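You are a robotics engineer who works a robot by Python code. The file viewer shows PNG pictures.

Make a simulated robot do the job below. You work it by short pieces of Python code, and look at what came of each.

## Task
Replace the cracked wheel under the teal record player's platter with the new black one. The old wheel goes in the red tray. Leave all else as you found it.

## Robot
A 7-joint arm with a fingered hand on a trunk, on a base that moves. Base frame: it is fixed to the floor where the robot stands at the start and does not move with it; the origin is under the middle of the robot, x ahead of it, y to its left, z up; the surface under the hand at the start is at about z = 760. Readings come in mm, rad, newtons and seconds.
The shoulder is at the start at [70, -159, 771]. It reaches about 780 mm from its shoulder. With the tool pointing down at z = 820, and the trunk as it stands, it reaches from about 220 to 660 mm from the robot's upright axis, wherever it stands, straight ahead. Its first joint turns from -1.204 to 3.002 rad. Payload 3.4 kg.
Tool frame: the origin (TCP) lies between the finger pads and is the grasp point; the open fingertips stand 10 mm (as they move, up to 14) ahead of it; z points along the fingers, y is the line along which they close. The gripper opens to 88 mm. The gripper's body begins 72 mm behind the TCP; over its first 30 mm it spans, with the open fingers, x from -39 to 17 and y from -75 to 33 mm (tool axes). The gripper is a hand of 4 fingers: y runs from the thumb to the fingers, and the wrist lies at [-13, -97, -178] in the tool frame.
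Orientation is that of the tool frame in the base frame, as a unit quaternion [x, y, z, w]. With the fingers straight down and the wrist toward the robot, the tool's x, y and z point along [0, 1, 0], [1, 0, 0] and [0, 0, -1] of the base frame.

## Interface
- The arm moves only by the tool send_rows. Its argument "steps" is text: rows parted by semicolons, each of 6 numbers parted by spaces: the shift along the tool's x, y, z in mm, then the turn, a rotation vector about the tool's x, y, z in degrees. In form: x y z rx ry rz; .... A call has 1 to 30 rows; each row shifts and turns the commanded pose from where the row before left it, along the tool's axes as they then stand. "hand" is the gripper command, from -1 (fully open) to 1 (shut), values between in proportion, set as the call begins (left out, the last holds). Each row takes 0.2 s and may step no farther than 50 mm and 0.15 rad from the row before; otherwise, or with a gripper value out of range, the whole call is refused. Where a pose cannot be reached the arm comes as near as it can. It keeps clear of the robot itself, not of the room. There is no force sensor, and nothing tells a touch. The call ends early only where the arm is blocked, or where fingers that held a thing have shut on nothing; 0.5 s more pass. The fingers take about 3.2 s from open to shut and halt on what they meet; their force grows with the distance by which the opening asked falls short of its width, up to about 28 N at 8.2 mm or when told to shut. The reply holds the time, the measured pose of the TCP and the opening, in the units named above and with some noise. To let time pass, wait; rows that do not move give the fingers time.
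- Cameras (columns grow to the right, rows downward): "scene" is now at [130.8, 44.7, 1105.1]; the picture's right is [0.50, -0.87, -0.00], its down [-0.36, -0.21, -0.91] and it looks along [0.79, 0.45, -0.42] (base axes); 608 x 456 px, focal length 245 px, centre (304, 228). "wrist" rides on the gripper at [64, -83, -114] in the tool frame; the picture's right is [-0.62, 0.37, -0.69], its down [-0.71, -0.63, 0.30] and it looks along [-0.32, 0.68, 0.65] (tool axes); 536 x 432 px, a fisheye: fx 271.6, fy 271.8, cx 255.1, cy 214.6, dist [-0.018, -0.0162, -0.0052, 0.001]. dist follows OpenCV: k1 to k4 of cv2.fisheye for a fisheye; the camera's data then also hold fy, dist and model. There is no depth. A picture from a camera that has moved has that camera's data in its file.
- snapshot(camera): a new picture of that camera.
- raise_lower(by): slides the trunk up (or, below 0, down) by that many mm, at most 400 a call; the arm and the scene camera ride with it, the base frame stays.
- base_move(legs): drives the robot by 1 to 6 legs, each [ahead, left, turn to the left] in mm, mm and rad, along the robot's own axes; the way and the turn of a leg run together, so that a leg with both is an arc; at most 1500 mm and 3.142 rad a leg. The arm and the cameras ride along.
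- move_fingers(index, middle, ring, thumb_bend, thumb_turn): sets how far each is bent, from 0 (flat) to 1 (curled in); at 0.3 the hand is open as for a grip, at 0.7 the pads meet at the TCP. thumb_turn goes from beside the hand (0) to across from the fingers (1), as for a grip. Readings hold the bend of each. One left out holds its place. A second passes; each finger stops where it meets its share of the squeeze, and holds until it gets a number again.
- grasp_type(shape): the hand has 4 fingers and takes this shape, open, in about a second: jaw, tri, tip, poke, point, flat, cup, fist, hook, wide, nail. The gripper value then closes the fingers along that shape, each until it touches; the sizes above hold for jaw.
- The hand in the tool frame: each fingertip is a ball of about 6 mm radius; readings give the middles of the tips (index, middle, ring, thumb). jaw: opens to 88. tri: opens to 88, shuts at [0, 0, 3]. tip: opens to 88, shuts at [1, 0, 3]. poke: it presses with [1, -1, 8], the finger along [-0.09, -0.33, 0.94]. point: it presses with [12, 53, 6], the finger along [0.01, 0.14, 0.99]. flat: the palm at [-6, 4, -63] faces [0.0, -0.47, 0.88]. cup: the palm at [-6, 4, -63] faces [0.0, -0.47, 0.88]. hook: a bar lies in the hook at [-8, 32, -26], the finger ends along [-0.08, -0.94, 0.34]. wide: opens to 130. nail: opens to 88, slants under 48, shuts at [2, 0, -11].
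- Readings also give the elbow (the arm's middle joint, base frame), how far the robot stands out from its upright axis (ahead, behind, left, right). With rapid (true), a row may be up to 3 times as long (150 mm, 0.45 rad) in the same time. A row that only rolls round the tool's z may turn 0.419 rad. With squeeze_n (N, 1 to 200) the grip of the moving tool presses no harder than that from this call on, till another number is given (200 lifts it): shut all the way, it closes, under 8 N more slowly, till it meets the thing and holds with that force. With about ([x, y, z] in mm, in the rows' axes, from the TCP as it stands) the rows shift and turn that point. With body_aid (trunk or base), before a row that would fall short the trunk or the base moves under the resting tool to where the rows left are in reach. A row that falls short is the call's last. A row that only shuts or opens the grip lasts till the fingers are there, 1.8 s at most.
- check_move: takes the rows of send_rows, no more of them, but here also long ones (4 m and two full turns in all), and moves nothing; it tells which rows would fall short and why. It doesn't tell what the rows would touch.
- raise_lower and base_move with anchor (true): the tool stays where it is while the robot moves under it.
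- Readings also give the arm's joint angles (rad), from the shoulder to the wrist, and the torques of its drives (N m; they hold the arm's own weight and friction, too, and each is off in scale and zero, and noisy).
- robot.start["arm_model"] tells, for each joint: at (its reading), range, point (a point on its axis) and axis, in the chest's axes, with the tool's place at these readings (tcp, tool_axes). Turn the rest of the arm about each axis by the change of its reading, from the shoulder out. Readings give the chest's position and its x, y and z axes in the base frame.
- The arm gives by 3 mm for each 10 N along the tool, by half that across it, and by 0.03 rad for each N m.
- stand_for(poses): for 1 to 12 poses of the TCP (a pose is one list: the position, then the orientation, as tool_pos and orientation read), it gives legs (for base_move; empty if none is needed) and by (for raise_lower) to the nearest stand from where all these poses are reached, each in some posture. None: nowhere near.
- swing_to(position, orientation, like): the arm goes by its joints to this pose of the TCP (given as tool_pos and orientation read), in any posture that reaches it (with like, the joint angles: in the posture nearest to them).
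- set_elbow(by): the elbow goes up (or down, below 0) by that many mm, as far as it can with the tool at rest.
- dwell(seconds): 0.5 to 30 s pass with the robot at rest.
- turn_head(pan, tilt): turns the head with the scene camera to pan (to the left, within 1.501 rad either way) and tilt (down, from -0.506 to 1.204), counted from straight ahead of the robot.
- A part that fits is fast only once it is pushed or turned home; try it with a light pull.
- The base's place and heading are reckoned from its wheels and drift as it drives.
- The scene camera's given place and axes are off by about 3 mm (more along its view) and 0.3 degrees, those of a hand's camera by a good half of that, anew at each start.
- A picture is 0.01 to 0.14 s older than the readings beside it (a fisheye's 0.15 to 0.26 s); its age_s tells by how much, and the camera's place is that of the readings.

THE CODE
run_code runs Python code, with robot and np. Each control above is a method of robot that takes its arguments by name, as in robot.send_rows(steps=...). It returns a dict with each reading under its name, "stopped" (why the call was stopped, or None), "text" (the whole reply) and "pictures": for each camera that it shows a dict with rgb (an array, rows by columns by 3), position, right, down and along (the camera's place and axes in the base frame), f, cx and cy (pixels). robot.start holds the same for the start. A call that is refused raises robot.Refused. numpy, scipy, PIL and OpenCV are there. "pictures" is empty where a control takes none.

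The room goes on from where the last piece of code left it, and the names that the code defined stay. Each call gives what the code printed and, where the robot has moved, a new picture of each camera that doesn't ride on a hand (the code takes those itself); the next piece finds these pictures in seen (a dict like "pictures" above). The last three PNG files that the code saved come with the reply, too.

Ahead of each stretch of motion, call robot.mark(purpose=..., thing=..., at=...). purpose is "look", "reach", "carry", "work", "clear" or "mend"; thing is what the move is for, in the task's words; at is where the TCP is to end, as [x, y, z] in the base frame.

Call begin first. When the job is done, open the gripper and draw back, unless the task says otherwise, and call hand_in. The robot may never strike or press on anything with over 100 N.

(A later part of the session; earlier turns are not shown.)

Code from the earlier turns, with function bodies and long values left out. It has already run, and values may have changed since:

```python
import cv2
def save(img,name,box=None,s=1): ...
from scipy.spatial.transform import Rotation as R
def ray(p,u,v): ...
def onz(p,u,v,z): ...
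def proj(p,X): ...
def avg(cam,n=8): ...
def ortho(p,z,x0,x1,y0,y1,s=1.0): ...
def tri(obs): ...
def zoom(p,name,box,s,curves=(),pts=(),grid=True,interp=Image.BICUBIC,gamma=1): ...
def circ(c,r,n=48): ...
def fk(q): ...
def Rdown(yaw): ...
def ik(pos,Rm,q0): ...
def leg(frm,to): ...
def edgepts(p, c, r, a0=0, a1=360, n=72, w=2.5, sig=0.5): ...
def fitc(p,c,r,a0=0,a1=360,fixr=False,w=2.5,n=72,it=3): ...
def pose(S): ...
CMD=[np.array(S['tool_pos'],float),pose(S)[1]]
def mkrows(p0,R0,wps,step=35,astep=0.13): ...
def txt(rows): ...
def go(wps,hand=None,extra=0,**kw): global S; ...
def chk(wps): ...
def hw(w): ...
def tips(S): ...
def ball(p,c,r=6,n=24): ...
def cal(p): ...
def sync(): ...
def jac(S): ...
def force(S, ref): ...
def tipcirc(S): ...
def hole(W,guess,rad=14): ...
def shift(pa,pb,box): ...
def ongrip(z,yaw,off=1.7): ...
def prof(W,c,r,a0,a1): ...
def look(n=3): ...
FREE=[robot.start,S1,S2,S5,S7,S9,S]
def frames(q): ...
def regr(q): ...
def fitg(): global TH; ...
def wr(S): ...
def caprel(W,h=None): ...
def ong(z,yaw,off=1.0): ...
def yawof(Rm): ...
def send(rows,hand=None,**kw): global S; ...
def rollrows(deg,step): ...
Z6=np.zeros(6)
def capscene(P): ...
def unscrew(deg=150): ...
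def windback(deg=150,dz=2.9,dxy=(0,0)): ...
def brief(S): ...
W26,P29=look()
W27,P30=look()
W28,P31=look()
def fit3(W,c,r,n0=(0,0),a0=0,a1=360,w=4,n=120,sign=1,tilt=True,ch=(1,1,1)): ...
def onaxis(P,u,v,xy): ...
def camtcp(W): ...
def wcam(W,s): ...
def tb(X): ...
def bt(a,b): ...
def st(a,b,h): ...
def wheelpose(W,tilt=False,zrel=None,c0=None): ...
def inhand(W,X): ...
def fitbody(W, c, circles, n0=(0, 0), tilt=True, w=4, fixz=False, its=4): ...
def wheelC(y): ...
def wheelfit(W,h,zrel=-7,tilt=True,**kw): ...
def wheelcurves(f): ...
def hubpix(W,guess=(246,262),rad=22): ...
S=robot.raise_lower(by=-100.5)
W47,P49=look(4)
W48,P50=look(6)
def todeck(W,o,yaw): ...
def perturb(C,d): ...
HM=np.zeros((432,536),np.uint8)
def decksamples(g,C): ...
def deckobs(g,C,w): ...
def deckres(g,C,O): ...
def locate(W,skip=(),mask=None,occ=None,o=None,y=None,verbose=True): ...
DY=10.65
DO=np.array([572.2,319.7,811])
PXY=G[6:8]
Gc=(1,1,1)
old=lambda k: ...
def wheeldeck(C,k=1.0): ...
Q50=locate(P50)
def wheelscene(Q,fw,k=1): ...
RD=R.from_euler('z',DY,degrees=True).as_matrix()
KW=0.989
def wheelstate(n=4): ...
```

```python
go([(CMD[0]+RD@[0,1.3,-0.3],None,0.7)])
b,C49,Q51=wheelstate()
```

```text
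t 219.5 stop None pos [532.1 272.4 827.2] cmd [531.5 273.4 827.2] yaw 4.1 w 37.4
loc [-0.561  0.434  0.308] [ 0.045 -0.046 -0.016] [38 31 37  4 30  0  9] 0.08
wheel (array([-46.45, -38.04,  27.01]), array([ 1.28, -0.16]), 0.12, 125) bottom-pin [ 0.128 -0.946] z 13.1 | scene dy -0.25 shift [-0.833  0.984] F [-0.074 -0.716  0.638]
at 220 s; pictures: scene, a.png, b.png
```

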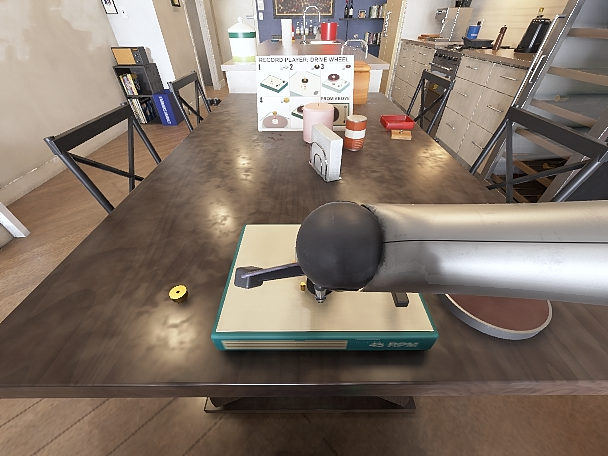

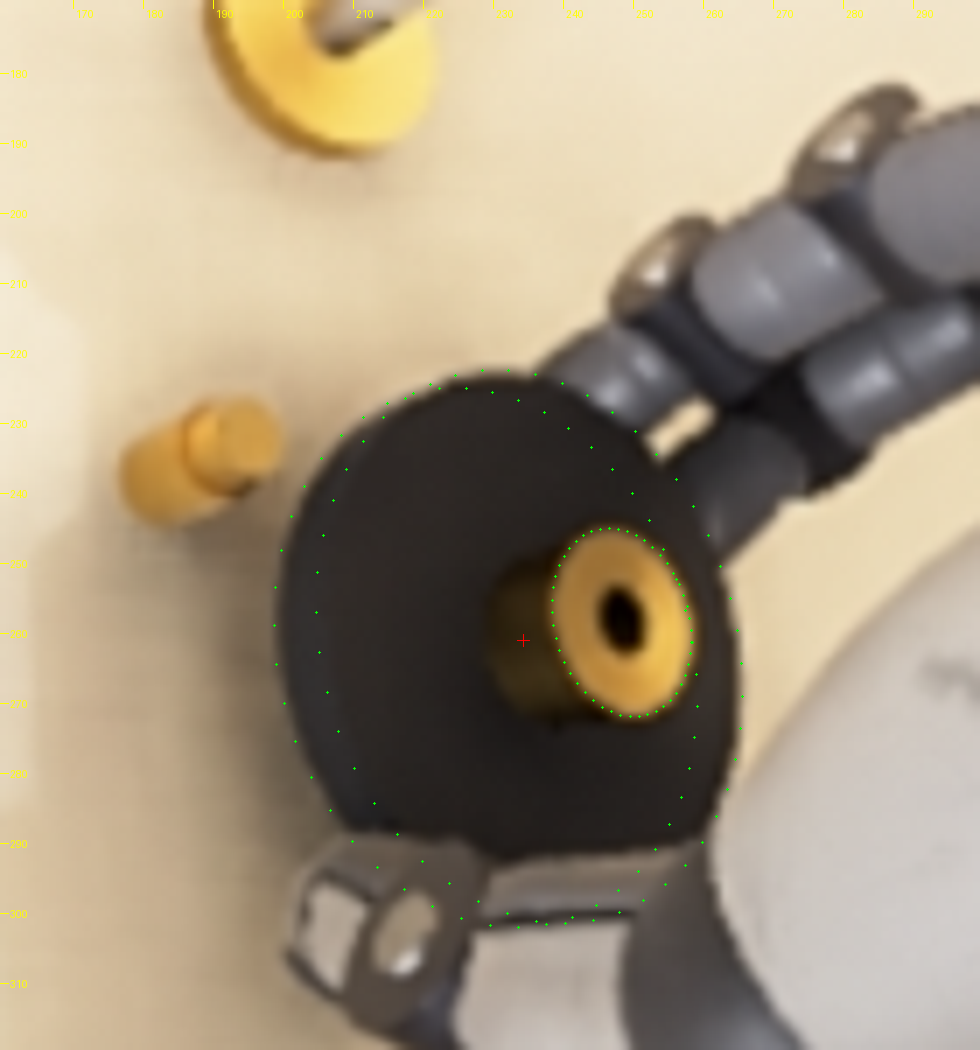

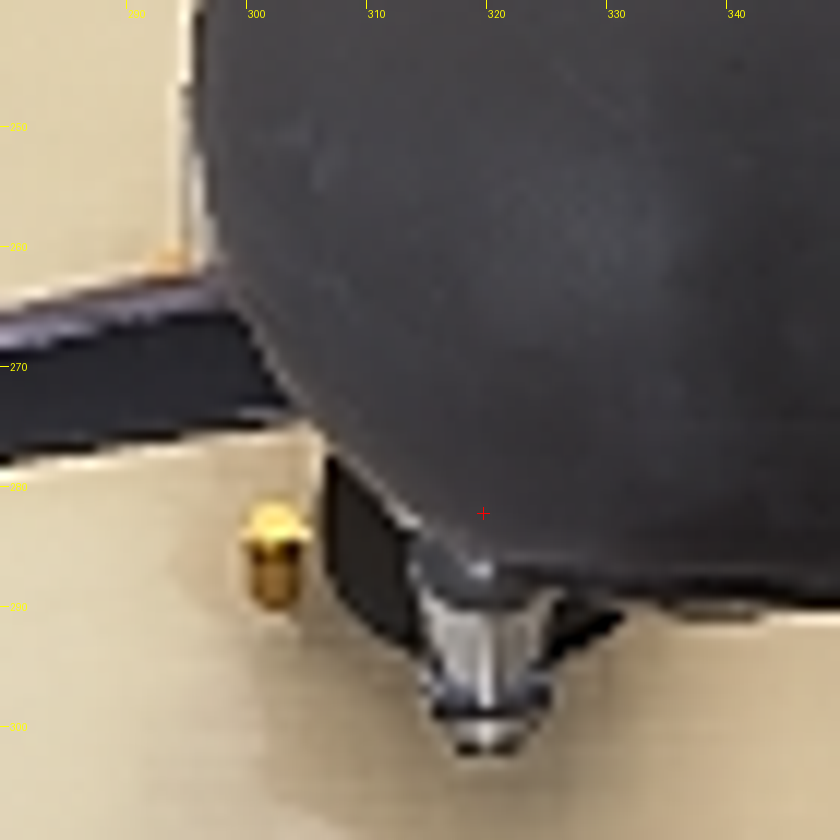

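```python
go([(CMD[0]+RD@[0,0.4,-6],None,1.5)])
b,C49,Q51=wheelstate()
```

```text
t 221.0 stop None pos [532.6 273.1 821. ] cmd [531.4 273.8 821.2] yaw 4.2 w 37.0
loc [-0.76   1.624  0.408] [-0.027 -0.095 -0.066] [38 29 37  4 26  0  9] 0.07
wheel (array([-46.  , -36.92,  20.85]), array([-0.15, -0.13]), 0.15, 125) bottom-pin [ 0.57  -0.173] z 7.0 | scene dy 0.45 shift [-1.043  0.66 ] F [-0.039 -1.409  0.974]
at 221 s; pictures: scene, a.png, b.png
```

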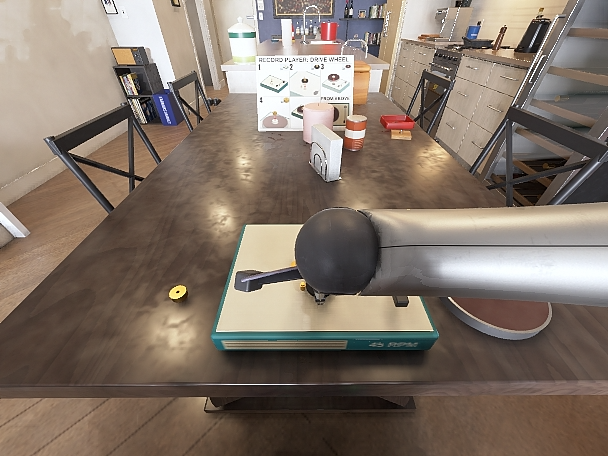

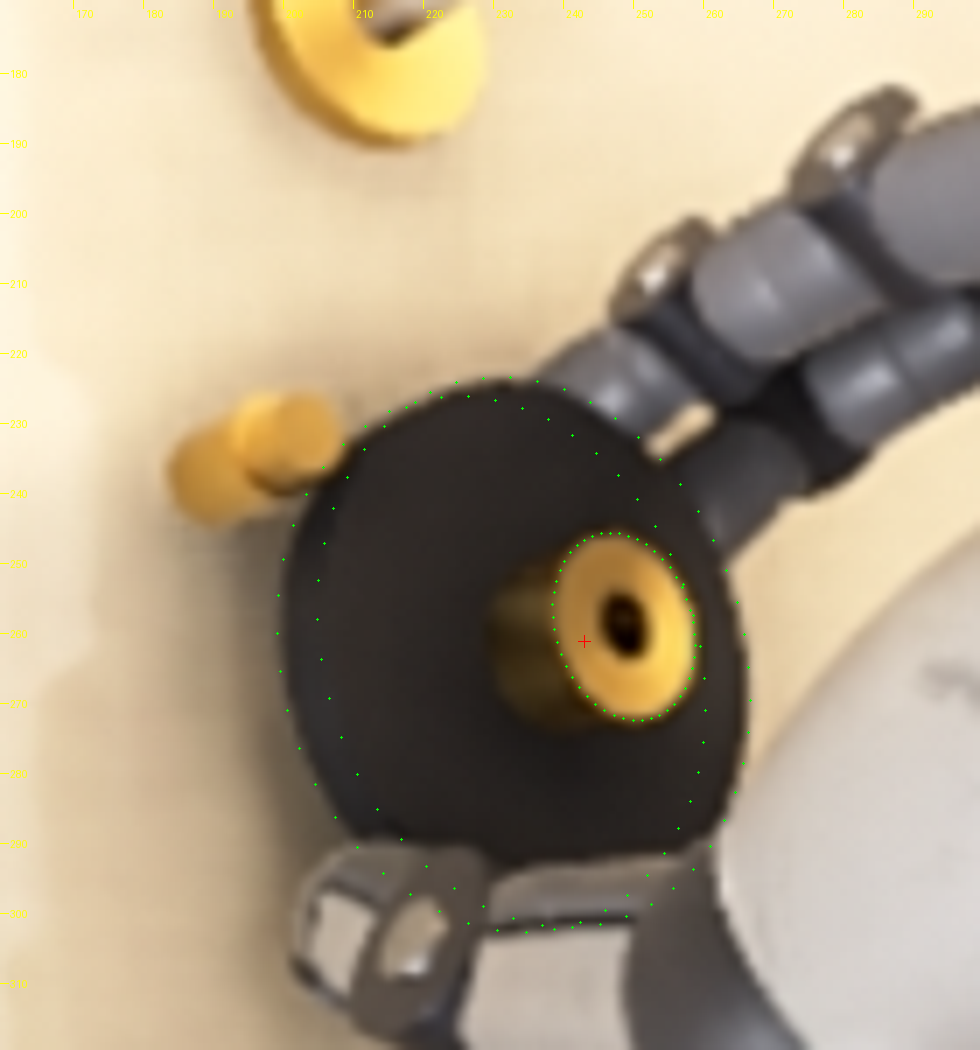

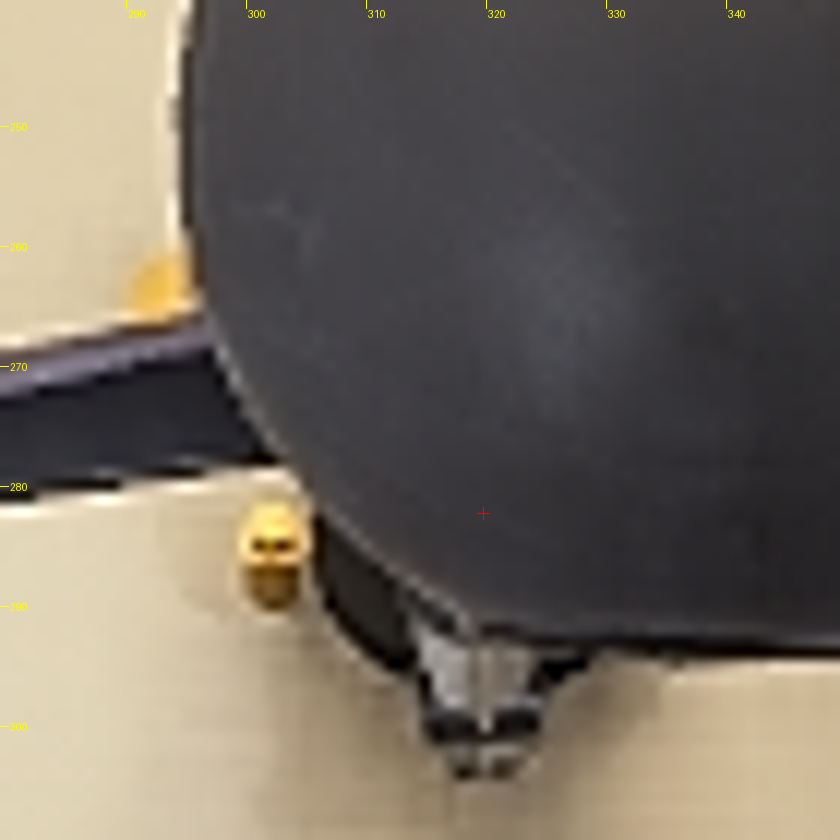

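```python
go([(CMD[0]+[0,0,-1.2],None,1.5)])
robot.mark(purpose='clear',thing='new black wheel',at=[532,273,850])
send([Z6],hand=hw(56))
print(S['fingertips'])
W,P=look(4);C=locate(W,skip=(5,))
zoom(C,'a.png',(160,170,300,320),7,[],[(*PXY,17)])
y=yawof(pose(S)[1])-DY
cs=[(0,7.27*KW,0,355,-1,(1,1,0)),(-8.55*KW,22.25*KW,y+27,y+50,1,Gc),(-8.55*KW,22.25*KW,y-80,y-35,1,Gc),(-14.05*KW,22.25*KW,y+110,y+150,1,Gc)]
print(fitbody(C,(*PXY,17.3),cs,w=4))
```

```text
t 221.6 stop None pos [532.8 273.4 821.4] cmd [531.4 273.8 820. ] yaw 4.2 w 37.0
t 223.3 stop None pos [532.7 273.8 821.1] cmd [531.4 273.8 820. ] yaw 4.2 w 55.3
[[7.3, 33.8, 2.1], [-6.9, 32.9, 3.5], [-20.4, -5.9, -47.3], [0.1, -34.9, 1.4]]
loc [-0.764  1.108 -1.037] [ 0.054 -0.06  -0.09 ] [38 29 28  3 26  0  8] 0.09
(array([-45.92, -37.01,  16.23]), array([-0.14,  0.  ]), 0.1, 94)
at 223 s; pictures: scene, a.png
```

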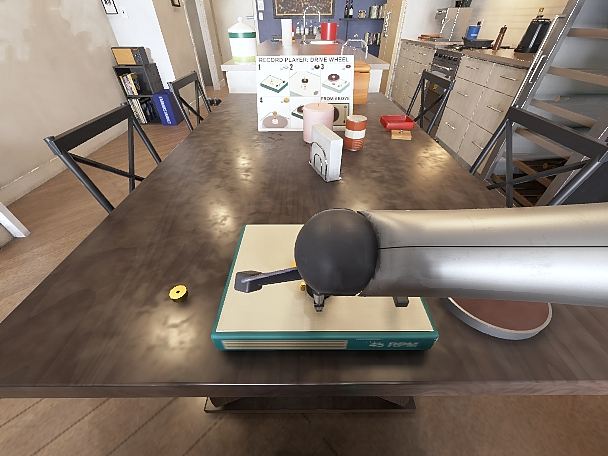

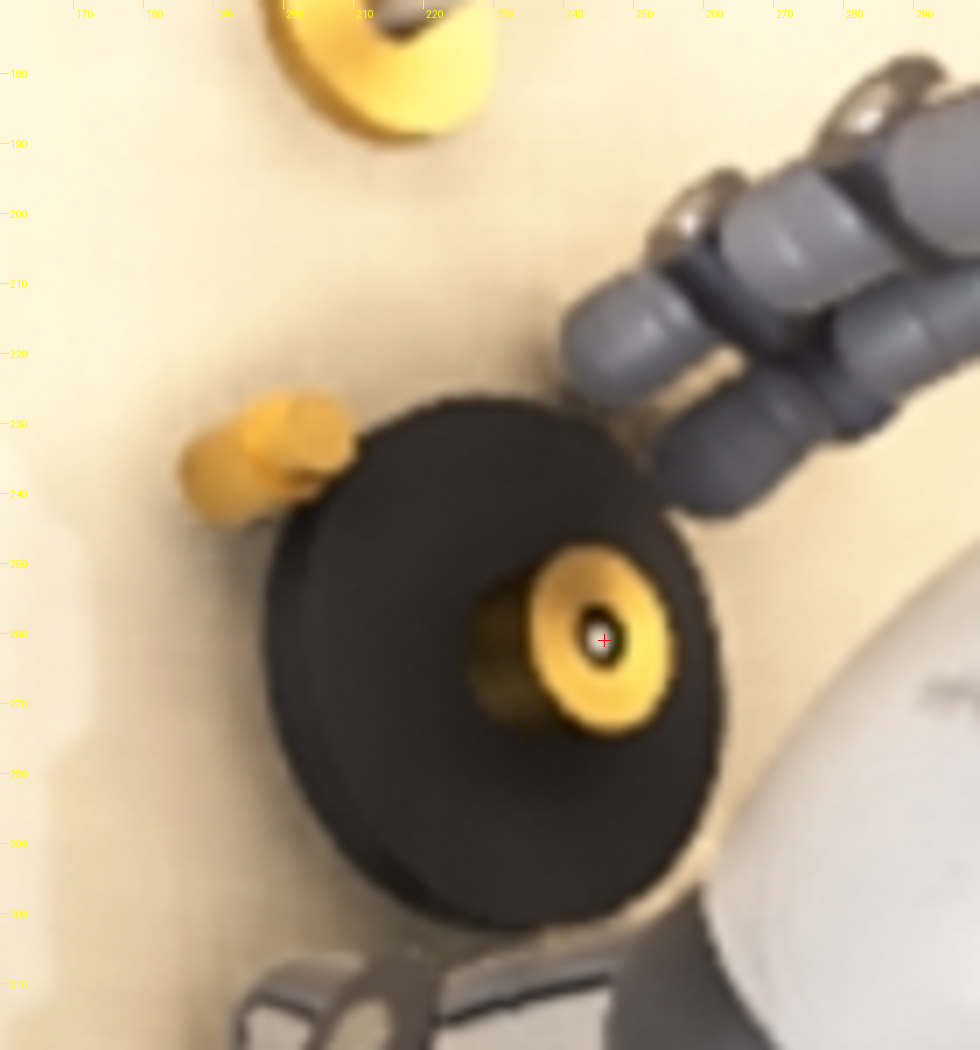

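```python
f=fit3(P49,onz(P49,491,284,780.8),83.8,w=3,tilt=False);print(f)
k=fitc(P49,onz(P49,490.5,277,796.2),19,a0=-120,a1=80,w=2);print(k)
PL=k[0][:2]
RQ=Rdown(40)
go([(CMD[0]+[0,0,20],None,10),(CMD[0]+[0,-3,50],None,30)])
robot.mark(purpose='reach',thing='platter, by its hub',at=[float(PL[0]),float(PL[1]),792])
path=[((548,200,888),Rdown(12),40),((595,30,880),Rdown(34),45),((PL[0],PL[1]+5,850),Rdown(39)),((*PL,816),RQ,18)]
go(path,hand=hw(54));FREE.append(S);fitg()
W50,P52=look(3)
def platfit(W,zrel=11.4,c=None,w=8):
    p,Rm=pose(W['S']);y=yawof(Rm);f=fit3(W,p-[0,0,zrel] if c is None else c,83.8,a0=y-25,a1=y+215,w=w);print('platter',f,'in hand',inhand(W,f[0]),'tilt',(Rm.T@np.r_[f[1],0])[:2]);return f
f=platfit(W50,c=(*PL,780.8))
zoom(W50,'a.png',(40,120,330,420),3,[circ(f[0],83.8)])
zoom(P52,'b.png',(280,240,350,310),12)
```

```text
(array([620.44, -18.99, 781.71]), array([0., 0.]), 0.16)
(array([620.202, -18.514, 796.2  ]), np.float64(19.108292390157196), np.float64(0.1773742469881352), 72)
t 224.7 stop None pos [532.  269.6 870.1] cmd [531.4 270.8 870. ] yaw 4.2 w 55.1
t 227.1 stop None pos [619.9 -20.3 814. ] cmd [620.2 -18.5 816. ] yaw 40.2 w 53.7
platter (array([617.56, -20.23, 776.4 ]), array([0.07, 0.26]), 0.05) in hand [ 1.464 -1.779 37.602] tilt [0.153 0.221]
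at 227 s; pictures: scene, a.png, b.png
```

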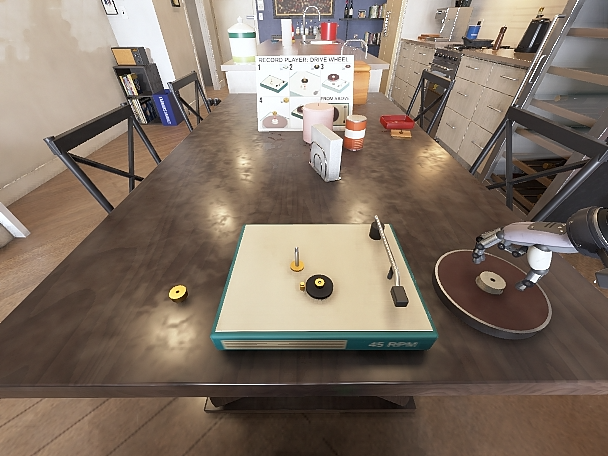

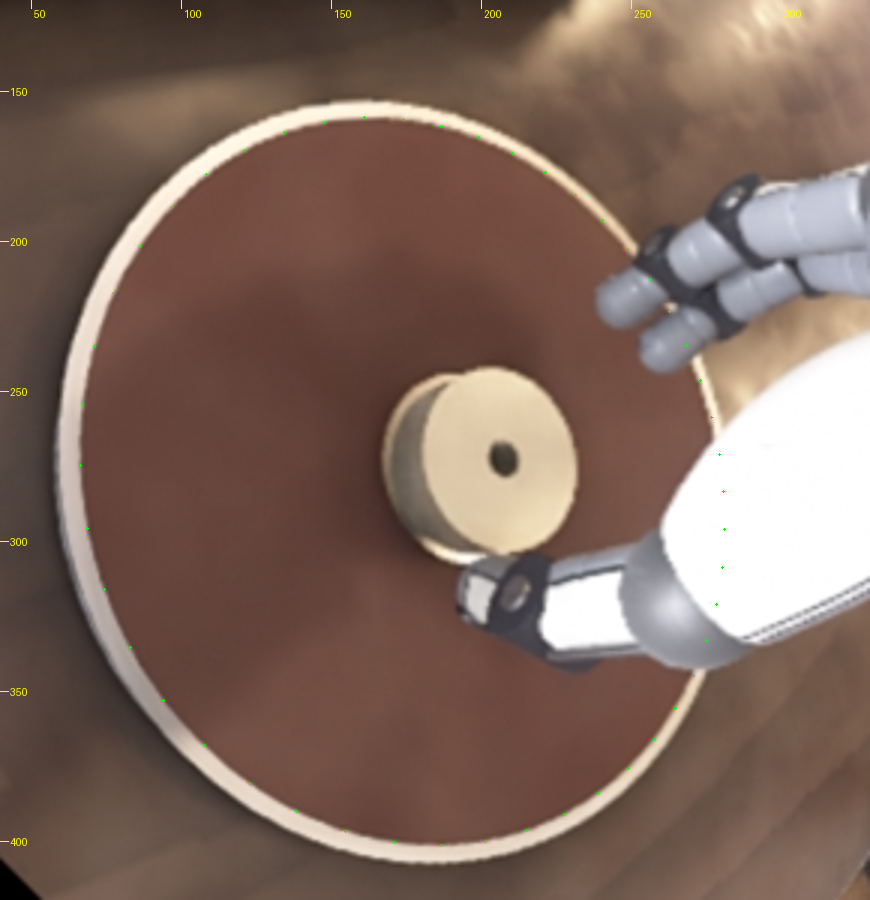

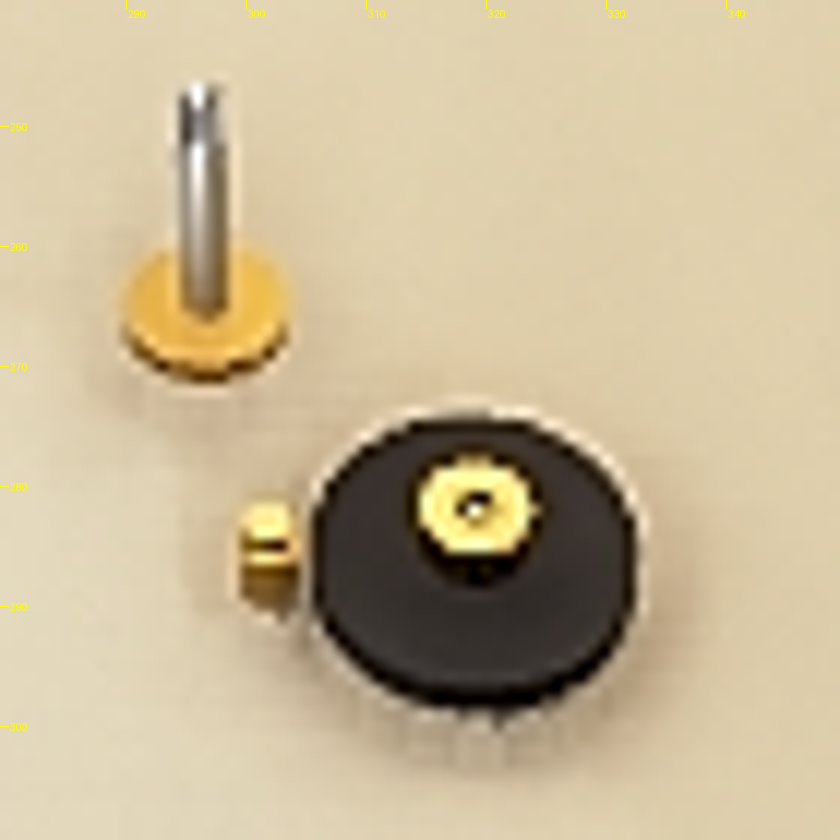

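```python
go([(CMD[0]+RQ@[1.0,-1.4,25],None,8.5)])
W51,_=look(3);f=platfit(W51,12.4);print(wr(S));S26=S
```

```text
t 228.2 stop None pos [619.6 -18.6 790.6] cmd [618.5 -18.6 791. ] yaw 40.1 w 53.7
platter (array([619.4 , -18.26, 778.85]), array([0.09, 0.29]), 0.06) in hand [ 0.358  0.055 11.751] tilt [0.164 0.256]
[-0.504 -0.365  0.819  0.022  0.02   0.004]
at 228 s; pictures: scene
```

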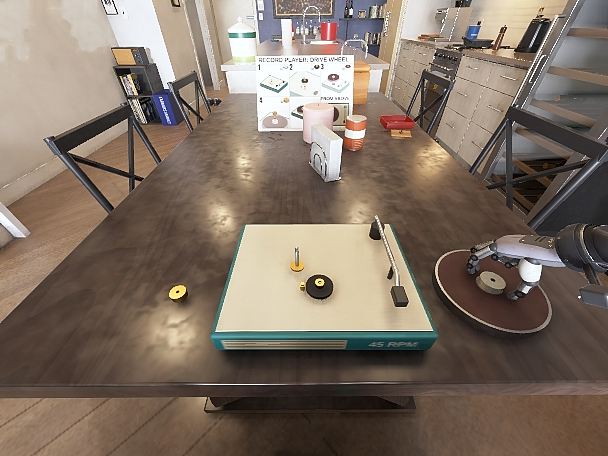

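```python
send([Z6],hand=1,squeeze_n=20)
robot.mark(purpose='carry',thing='platter, onto the spindle',at=[572,320,846])
c0=CMD[0].copy()
go([(c0+[0,0,8],None,4),(c0+[0,0,40],None,16)])
W52,_=look(2);f=platfit(W52);print(wr(S),S['fingertips'])
if np.linalg.norm(f[1])<4 and not S['stopped']:
    RP=Rdown(72)
    path=[((c0[0],c0[1]+2,885),RQ,20),((612,15,910),Rdown(43),22),((580,270,914),Rdown(67),28),((572.6,319.6,913),RP,17),((572.6,319.6,900),RP,7)]
    go(path);S27=S;print(wr(S))
    W53,P53=look(4);f=platfit(W53)
    zoom(W53,'a.png',(0,0,536,432),2)
    zoom(P53,'b.png',(200,170,440,360),5)
```

```text
t 230.1 stop None pos [619.7 -18.8 790.6] cmd [618.5 -18.6 791. ] yaw 39.9 w 27.0
t 231.5 stop None pos [617.7 -20.3 830.1] cmd [618.5 -18.6 831. ] yaw 40.1 w 26.1
platter (array([616.83, -19.66, 819.72]), array([0.91, 1.42]), 0.05) in hand [ 1.04  -0.226 10.382] tilt [0.5   1.611]
[ 0.776  0.288 -5.138 -0.015 -0.016 -0.033] [[7.6, 20.0, 3.2], [-8.6, 18.6, 2.9], [-20.7, -3.9, -55.3], [-0.6, -21.1, 2.9]]
t 236.0 stop None pos [574.1 319.4 900.5] cmd [572.6 319.6 900. ] yaw 72.2 w 25.3
[-0.221 -0.743 -2.923 -0.015  0.005  0.013]
platter (array([572.25, 320.05, 890.18]), array([0.14, 1.19]), 0.05) in hand [ 2.018  0.022 10.309] tilt [0.231 1.176]
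at 236 s; pictures: scene, a.png, b.png
```

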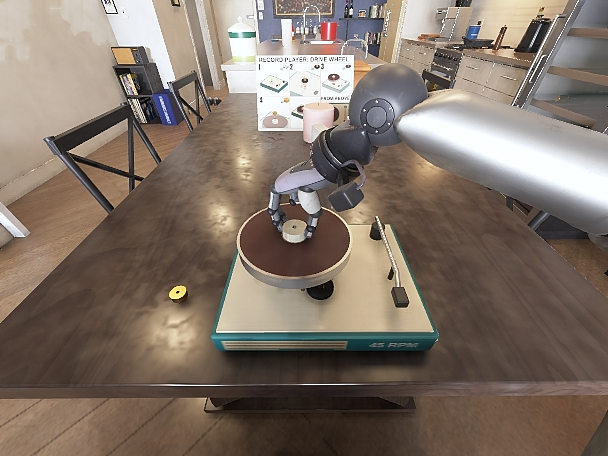

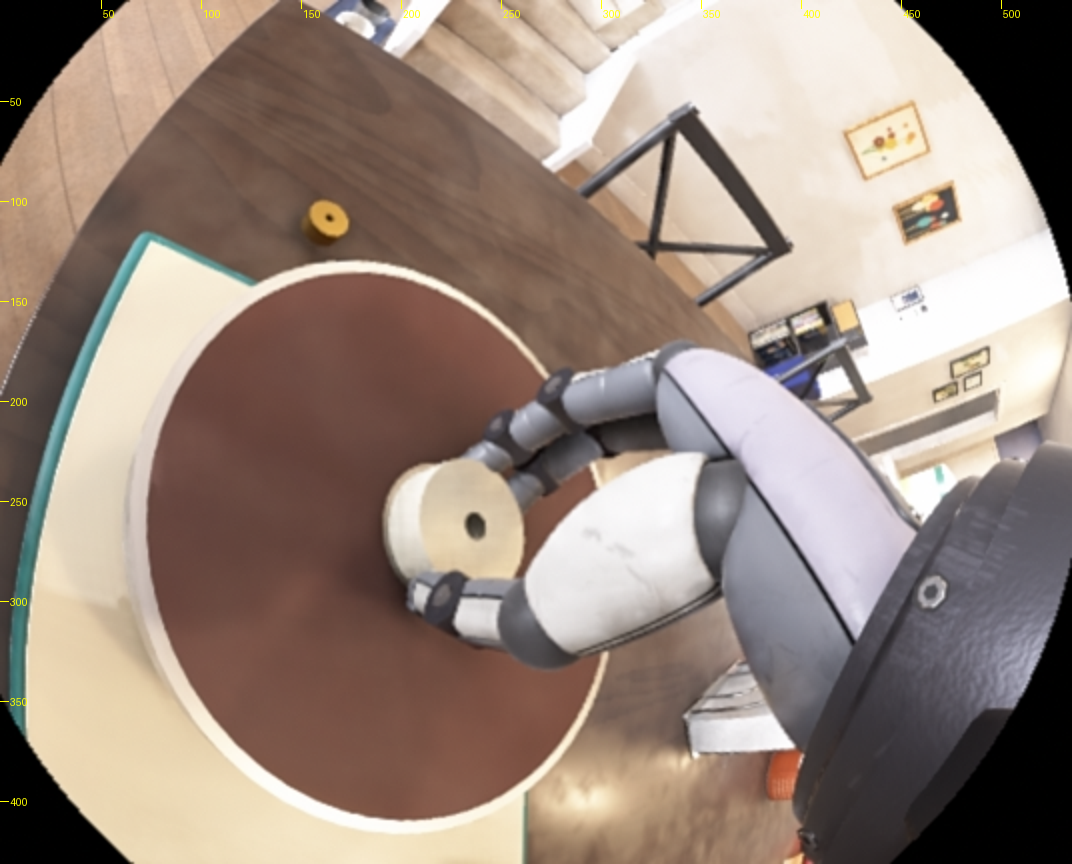

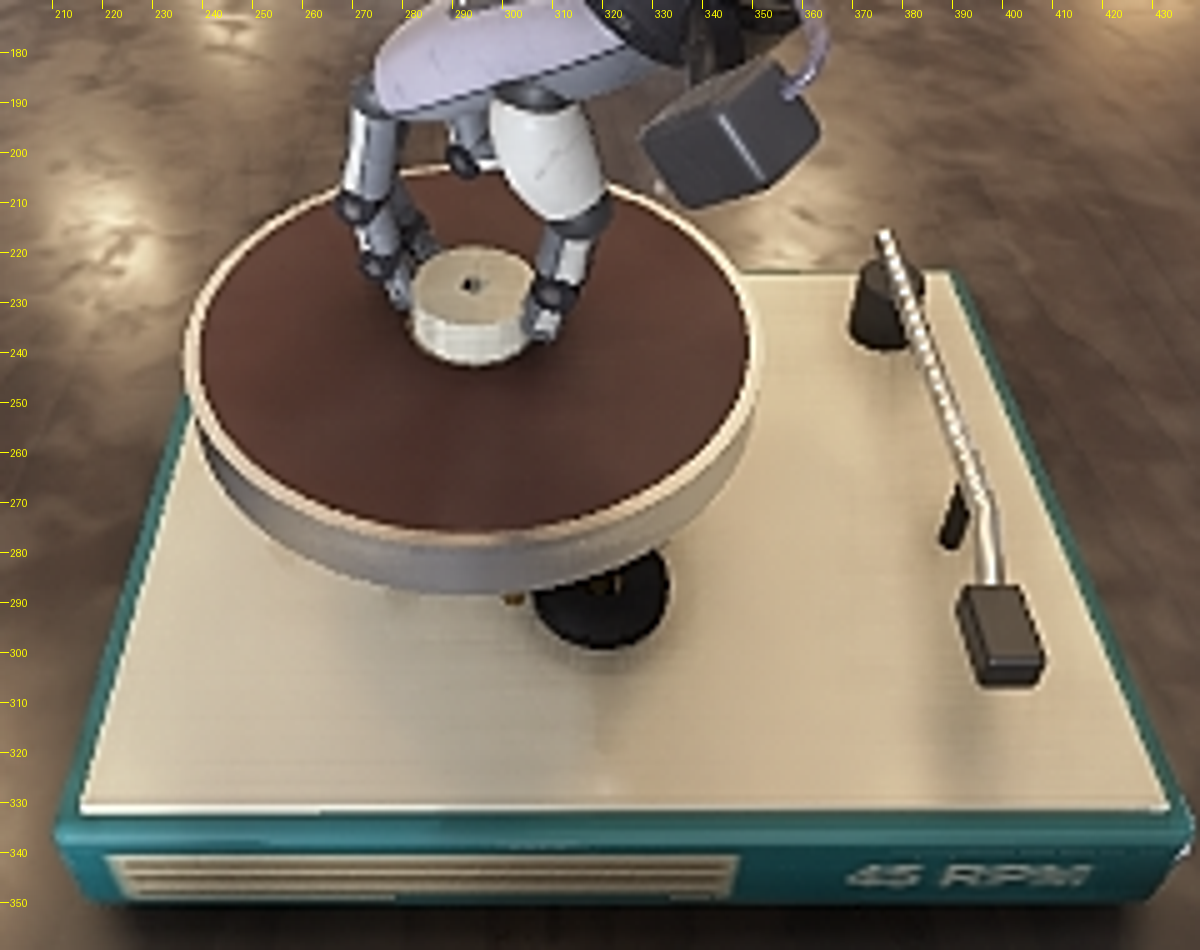

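```python
def platmask(W,c):
    m=np.zeros(W['rgb'].shape[:2],np.uint8)
    pts=np.r_[proj(W,circ(c,92)),proj(W,circ(c-[0,0,21],92))]
    cv2.fillConvexPoly(m,cv2.convexHull(pts.round().astype(np.int32)),1);return cv2.dilate(m,np.ones((5,5),np.uint8))
RM=83.8
def platstate(W,P,o=None,y=None,zrel=11):
    p,Rm=pose(W['S']);yw=yawof(Rm);f=fit3(W,p-[0,0,zrel],83.8,a0=yw-25,a1=yw+215,w=8)
    C=locate(W,skip=(4,5,6),mask=HM|platmask(W,f[0]),o=o,y=y);oo=DO if o is None else np.array(o)
    c0=C['position']+C['Rz']@(f[0]-W['position']);yd=yw-(DY if y is None else y)
    fw=fit3(C,c0,RM,np.radians(f[1]),a0=yd-25,a1=yd+215,w=4)
    pm=platmask(P,f[0]);Q=locate(P,skip=(4,5,6),occ=lambda X,u:pm[int(u[1]),int(u[0])] or (u[1]<235 and 250<u[0]<345),o=o,y=y)
    fs=fit3(Q,fw[0],RM,np.radians(fw[1]),a0=45,a1=300,w=3)
    fs2=fit3(Q,fw[0],RM,np.radians(fw[1]),a0=45,a1=300,w=3,tilt=False)
    b=fw[0]+R.from_rotvec(np.radians(np.r_[fw[1],0])).apply([0,0,-20])
    X,e=tri([(C,*proj(C,fw[0])),(Q,*proj(Q,fs2[0]))])
    print(' wrist',fw,'\n scene',fs,fs2[0],'\n stereo',X,e,'bottom',b,'inhand',inhand(W,f[0]));return fw,b,C,Q
for W,P in ((W26,P29),(W27,P30),(W28,P31)): platstate(W,P,o=(605.3,315.3,811),y=7.8)
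print();fw,b,C,Q=platstate(W53,P53)
```

```text
loc [-1.004  1.871 -0.649] [-0.076 -0.063 -0.066] [23 12 18  0  0  0  0] 0.06
loc [ 1.346 -1.174  1.297] [ 0.524  0.207 -0.18 ] [45 10 45 45  0  0  0] 0.09
 wrist (array([-0.24,  0.62, 23.67]), array([-0.35,  0.03]), 0.05) 
 scene (array([ 1.43, -0.48, 22.55]), array([0.38, 0.01]), 0.12) [ 0.44 -0.75 24.07] 
 stereo [-4.48  -1.34  29.227] [[-0.2, 0.2], [-0.1, -0.1]] bottom [-0.25   0.498  3.67 ] inhand [ 0.622 -0.432 10.747]
loc [-1.074  0.817  0.471] [ 0.006 -0.026 -0.111] [20  9  8  0  0  0  0] 0.06
loc [ 1.542 -1.501  1.313] [ 0.597  0.227 -0.226] [45 10 37 45  0  0  0] 0.09
 wrist (array([-0.21,  0.23, 33.64]), array([-0.62, -0.24]), 0.06) 
 scene (array([ 1.61, -0.41, 32.52]), array([-0.05, -0.3 ]), 0.11) [ 0.82 -0.56 33.6 ] 
 stereo [-3.122 -1.11  37.533] [[-0.1, 0.1], [-0.0, -0.0]] bottom [-0.126  0.014 13.641] inhand [ 0.617 -0.249 11.357]
loc [-0.634 -0.252 -2.103] [ 0.008  0.022 -0.182] [27  2  7  0  0  0  0] 0.08
loc [ 1.07  -2.15   0.917] [ 0.669  0.124 -0.166] [45  6 25 45  0  0  0] 0.09
 wrist (array([-0.71,  0.52, 91.02]), array([-0.37,  0.16]), 0.06) 
 scene (array([ 0.16, -0.96, 92.04]), array([0.2 , 0.08]), 0.12) [-0.73 -1.07 93.12] 
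 stereo [-4.847 -1.503 96.514] [[-0.2, 0.3], [-0.1, -0.1]] bottom [-0.766  0.391 71.02 ] inhand [ 0.791 -0.268 11.407]

loc [-1.248  1.567 -0.054] [ 0.078  0.033 -0.159] [26  4  8  0  0  0  0] 0.06
loc [-0.07  -0.247  0.595] [ 0.621 -0.038 -0.248] [45  6 25 45  0  0  0] 0.11
 wrist (array([-1.09,  1.84, 79.18]), array([0.38, 1.09]), 0.06) 
 scene (array([ 0.44,  1.22, 77.81]), array([1.01, 1.11]), 0.11) [-0.13  1.18 78.7 ] 
 stereo [-2.584  1.1   81.041] [[-0.2, 0.1], [-0.0, -0.1]] bottom [-1.47   1.973 59.184] inhand [ 2.009  0.025 10.319]
at 236 s; pictures: none, as the robot has not moved
```

```python
def locq(*a,**k): return locate(*a,**k)
RP2=R.from_rotvec(RD@np.radians([-0.75,-1.1,0])).as_matrix()@RP
go([(CMD[0]+RD@[0.65,-1.5,-8.5],RP2,3)])
W54,P54=look(4);fw,b,C,Q=platstate(W54,P54);print(wr(S));S28=S
```

```text
t 237.0 stop None pos [574.4 318.4 890.6] cmd [573.5 318.2 891.5] yaw 72.1 w 25.9
loc [-1.387  2.155  1.025] [ 0.059  0.043 -0.059] [26  4  9  0  0  0  0] 0.05
loc [-0.312 -0.315  0.498] [ 0.622 -0.07  -0.237] [45  7 26 45  0  0  0] 0.09
 wrist (array([-1.12,  1.38, 70.34]), array([-0.29,  0.59]), 0.06) 
 scene (array([ 1.  , -0.2 , 69.29]), array([0.38, 0.26]), 0.1) [ 0.82 -0.18 69.04] 
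 stereo [-4.499 -0.244 74.336] [[-0.6, 0.4], [-0.2, -0.2]] bottom [-1.326  1.279 50.341] inhand [ 2.043  0.035 10.22 ]
[-0.162 -0.647 -3.345  0.012  0.03   0.02 ]
at 237 s; pictures: scene
```

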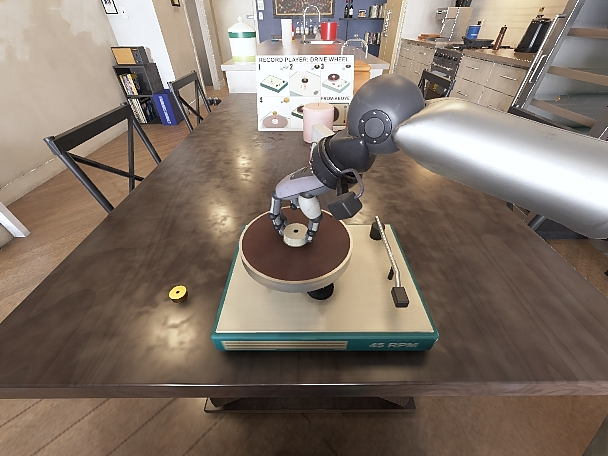

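```python
go([(CMD[0]+RD@[0.5,-0.4,-1],None,3),(CMD[0]+RD@[0.5,-0.4,-6.5],None,1.5)])
W54,P54=look(3);fw,b,C,Q=platstate(W54,P54);print(wr(S),force(S,S28))
```

```text
t 238.4 stop None pos [574.2 317.3 886. ] cmd [574.1 317.9 885. ] yaw 72.2 w 25.4
loc [-0.686  0.958  0.467] [ 0.078 -0.025 -0.156] [26  5 10  0  0  0  0] 0.09
loc [-0.077 -0.688  0.597] [ 0.697 -0.055 -0.26 ] [45  8 27 45  0  0  0] 0.12
 wrist (array([-0.82, -0.88, 65.05]), array([-0.56, -0.29]), 0.06) 
 scene (array([ 0.39, -1.34, 64.26]), array([ 0.05, -0.38]), 0.11) [-0.39 -1.44 65.39] 
 stereo [-2.461 -1.576 67.266] [[0.0, -0.0], [0.0, 0.0]] bottom [-0.719 -1.075 45.051] inhand [ 2.293  0.016 10.451]
[ 0.175 -0.244 -2.937 -0.018 -0.001  0.02 ] [ 0.33   0.375  0.42  -0.027 -0.029  0.001]
at 238 s; pictures: scene
```

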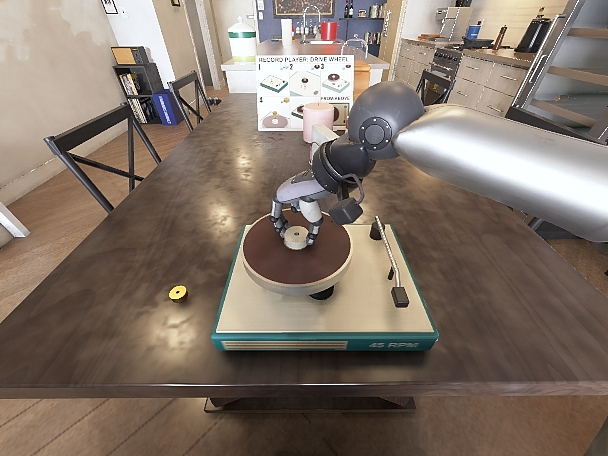

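```python
go([(CMD[0]+RD@[0.5,0.8,-2],None,3),(CMD[0]+RD@[0.5,0.8,-10],None,2)])
W54,P54=look(3);fw,b,C,Q=platstate(W54,P54);print(wr(S),force(S,S28))
```

```text
t 239.8 stop None pos [575.5 317.8 874.4] cmd [574.4 318.8 875. ] yaw 72.2 w 25.1
loc [-1.018  1.235  1.815] [ 0.11  -0.074 -0.139] [25  6 11  0  0  0  0] 0.07
loc [-0.227 -0.768  0.713] [ 0.722 -0.013 -0.27 ] [45  6 29 45  0  0  0] 0.09
 wrist (array([ 0.88, -0.65, 54.87]), array([0.24, 1.11]), 0.06) 
 scene (array([ 2.23, -1.47, 53.67]), array([0.86, 0.89]), 0.12) [ 1.24 -1.55 54.91] 
 stereo [-1.262 -1.609 57.493] [[-0.2, 0.1], [-0.0, -0.1]] bottom [ 0.493 -0.566 34.874] inhand [ 1.609 -0.057 10.516]
[ 0.142  0.546 -3.823  0.003  0.028  0.042] [ 0.398  1.169 -0.515 -0.     0.017  0.028]
at 240 s; pictures: scene
```

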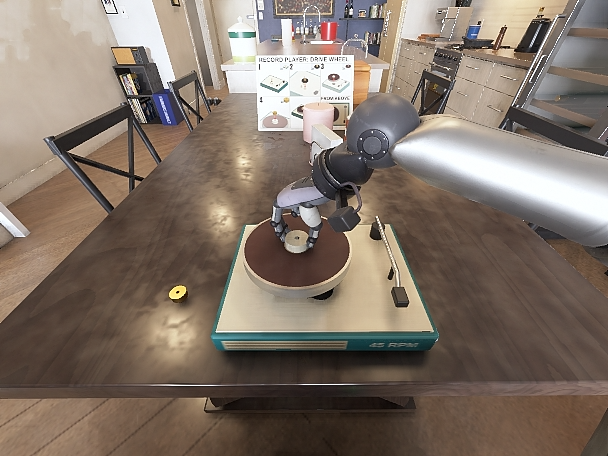

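```python
go([(CMD[0]+RD@[-0.6,0.7,-3],None,4),(CMD[0]+RD@[-0.6,0.7,-22],None,3.2)])
W54,P54=look(3);fw,b,C,Q=platstate(W54,P54);print(wr(S),force(S,S28))
zoom(W54,'a.png',(170,200,300,320),8)
```

```text
t 241.5 stop None pos [575.3 318.2 852.3] cmd [573.7 319.4 853. ] yaw 72.1 w 24.2
loc [-1.219  1.259  1.908] [ 0.024 -0.099  0.002] [23 10 15  0  0  0  0] 0.06
loc [-0.491 -1.338  0.693] [ 0.822 -0.022 -0.31 ] [45  7 45 45  0  0  0] 0.09
 wrist (array([ 0.57, -0.04, 32.65]), array([-1.06,  0.13]), 0.06) 
 scene (array([ 2.16, -0.78, 30.21]), array([-0.12, -0.22]), 0.17) [ 0.93 -0.94 31.92] 
 stereo [-1.367 -0.932 34.725] [[-0.5, 0.2], [-0.1, -0.2]] bottom [ 0.525 -0.41  12.653] inhand [ 1.6    0.067 10.709]
[-0.69  -0.819 -2.75  -0.015  0.009  0.017] [-0.372 -0.204  0.494 -0.012  0.011  0.008]
at 242 s; pictures: scene, a.png
```

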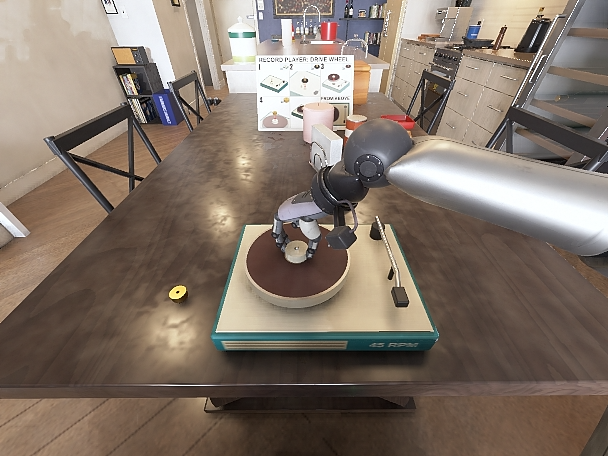

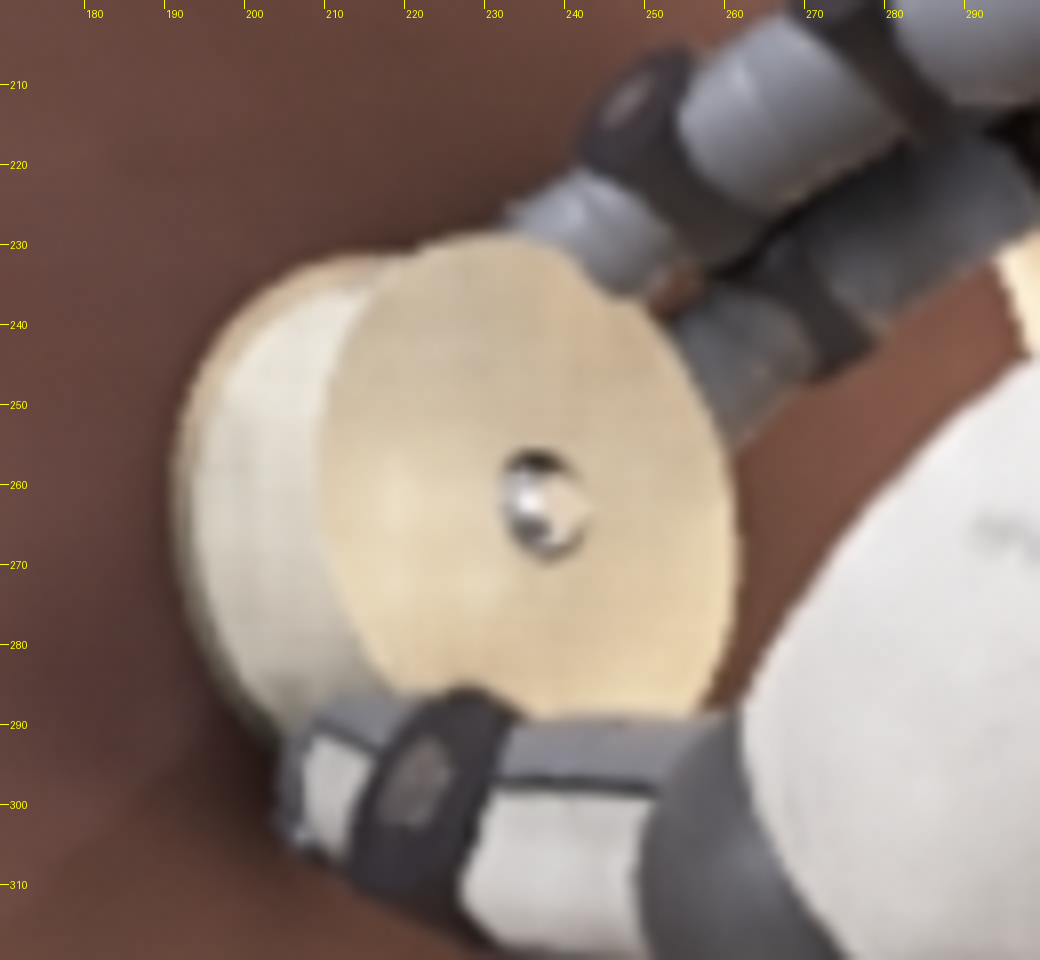

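```python
go([(CMD[0]+RD@[-0.7,0,-11.5],None,2)])
W55,P55=look(3);fw,b,C,Q=platstate(W55,P55);print(wr(S),force(S,S28))
zoom(W55,'a.png',(170,200,300,320),8)
```

```text
t 242.9 stop None pos [575.9 318.1 845.3] cmd [573.  319.3 841.5] yaw 72.1 w 24.8
loc [-1.966  1.395  0.255] [-0.025  0.02  -0.055] [22 12 16  0  0  0  0] 0.07
loc [0.331 0.218 0.693] [ 0.595  0.003 -0.28 ] [45  9 45 45  0  0  0] 0.11
 wrist (array([-0.25,  0.12, 23.92]), array([-1.11,  0.16]), 0.06) 
 scene (array([ 1.82, -0.4 , 22.65]), array([-0.11,  0.06]), 0.11) [ 0.27 -0.76 25.17] 
 stereo [-3.187 -1.103 28.371] [[0.7, -0.2], [0.1, 0.2]] bottom [-0.306 -0.267  3.924] inhand [ 2.216  0.197 10.54 ]
[ 3.047 -0.304  2.237 -0.005  0.017  0.031] [3.362 0.251 5.527 0.    0.023 0.023]
at 243 s; pictures: scene, a.png
```

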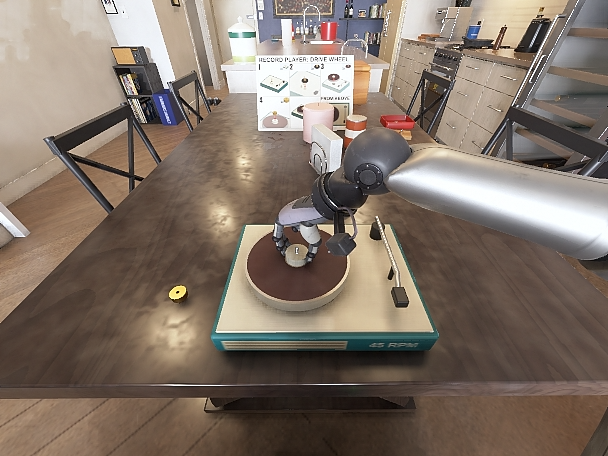

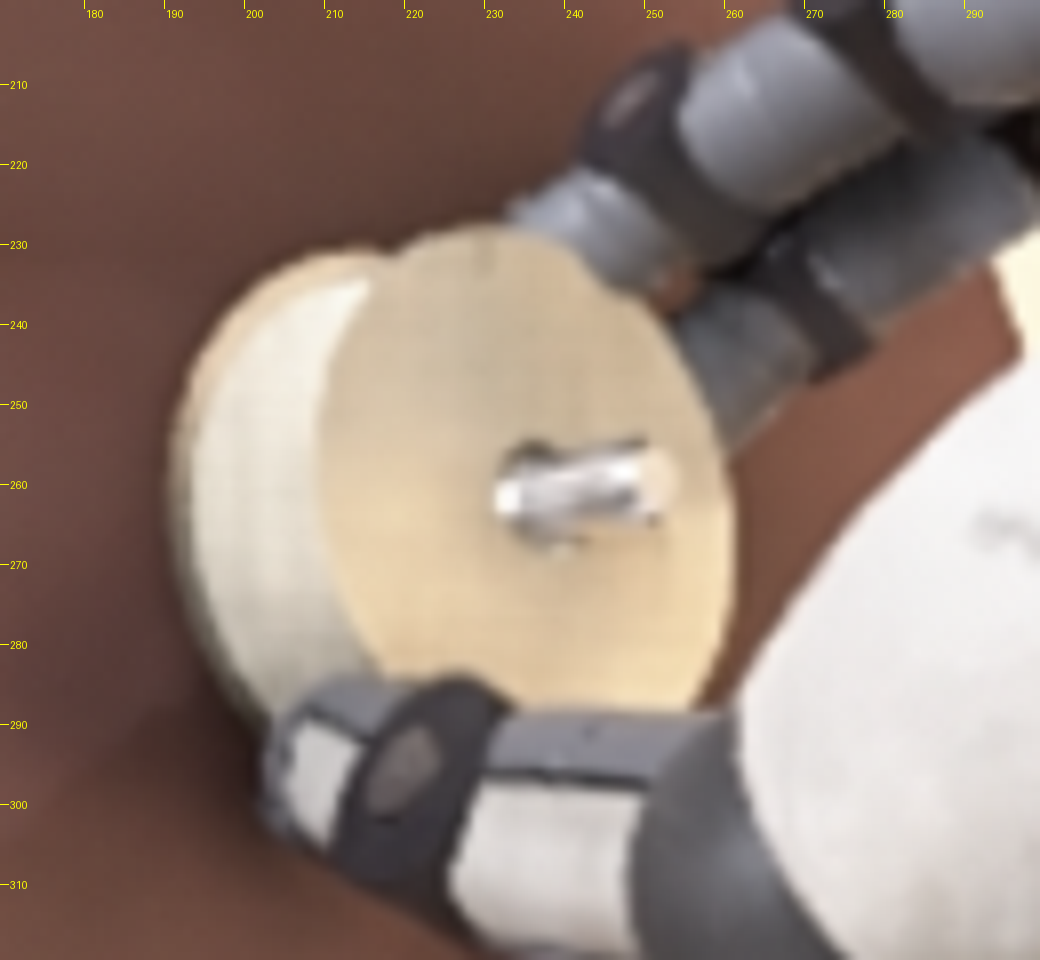

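```python
robot.mark(purpose='clear',thing='platter',at=[573,320,880])
go([(CMD[0]+[0.8,0,3.5],None)],hand=hw(54),extra=3)
k=fitc(P55,onz(P55,178,291,776.5),14,w=2);print(k);CP=k[0][:2]
RC=Rdown(90)
go([((573.5,319.5,878),RP,17)])
W56,P56=look(3);platstate(W56,P56,zrel=43)
robot.mark(purpose='reach',thing='brass cap',at=[float(CP[0]),float(CP[1]),773])
path=[((555,380,890),Rdown(78)),((CP[0]+8,CP[1]-30,870),Rdown(87),42),((*CP,830),RC,45),((*CP,798),RC,16)]
go(path,hand=hw(42));FREE.append(S);fitg();S29=S
W57,P57=look(3)
def capC(y,free=False):
    Y=(1,1,-1)
    return [(0,14.1,y-110,y+100,-1,Y),(0,2.95,0,340,1,(1,1,0))]
h=hole(W57,proj(W57,(*CP,776.5)),7);X=onz(W57,*h,776.5);f=fitbody(W57,X,capC(90),tilt=False,w=3);print(X,f,inhand(W57,X),inhand(W57,f[0]))
zoom(W57,'a.png',(150,200,290,330),7,[circ(f[0],14.1)])
zoom(P57,'b.png',(220,200,380,330),7)
```

```text
t 244.2 stop None pos [573.4 318.  845.4] cmd [573.8 319.3 845. ] yaw 72.2 w 54.5
(array([505.331, 517.718, 776.5  ]), np.float64(14.025976317978342), np.float64(0.19395933108753471), 72)
t 245.0 stop None pos [574.7 317.7 880.1] cmd [573.5 319.5 878. ] yaw 72.1 w 55.0
loc [-1.318  2.602 -3.936] [-0.209 -0.309 -0.022] [25 13 26  0  0  0  0] 0.07
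loc [-0.837 -0.121  0.698] [ 0.662 -0.033 -0.314] [45  8 45 45  0  0  0] 0.11
 wrist (array([-0.26,  0.35, 23.41]), array([-0.2 ,  0.17]), 0.04) 
 scene (array([ 0.83, -0.72, 23.13]), array([ 0.47, -0.22]), 0.11) [ 0.1  -0.59 23.71] 
 stereo [-2.09  -0.579 26.263] [[-0.2, 0.2], [-0.1, -0.1]] bottom [-0.319  0.28   3.41 ] inhand [ 1.993 -0.389 42.09 ]
t 247.3 stop None pos [504.6 517.7 797.9] cmd [505.3 517.7 798. ] yaw 90.0 w 41.7
[504.589 519.838 776.5  ] (array([506.42, 522.12, 772.82]), array([0., 0.]), 0.2, 59) [-0.074  2.138 21.4  ] [-1.92   4.42  25.073]
at 247 s; pictures: scene, a.png, b.png
```

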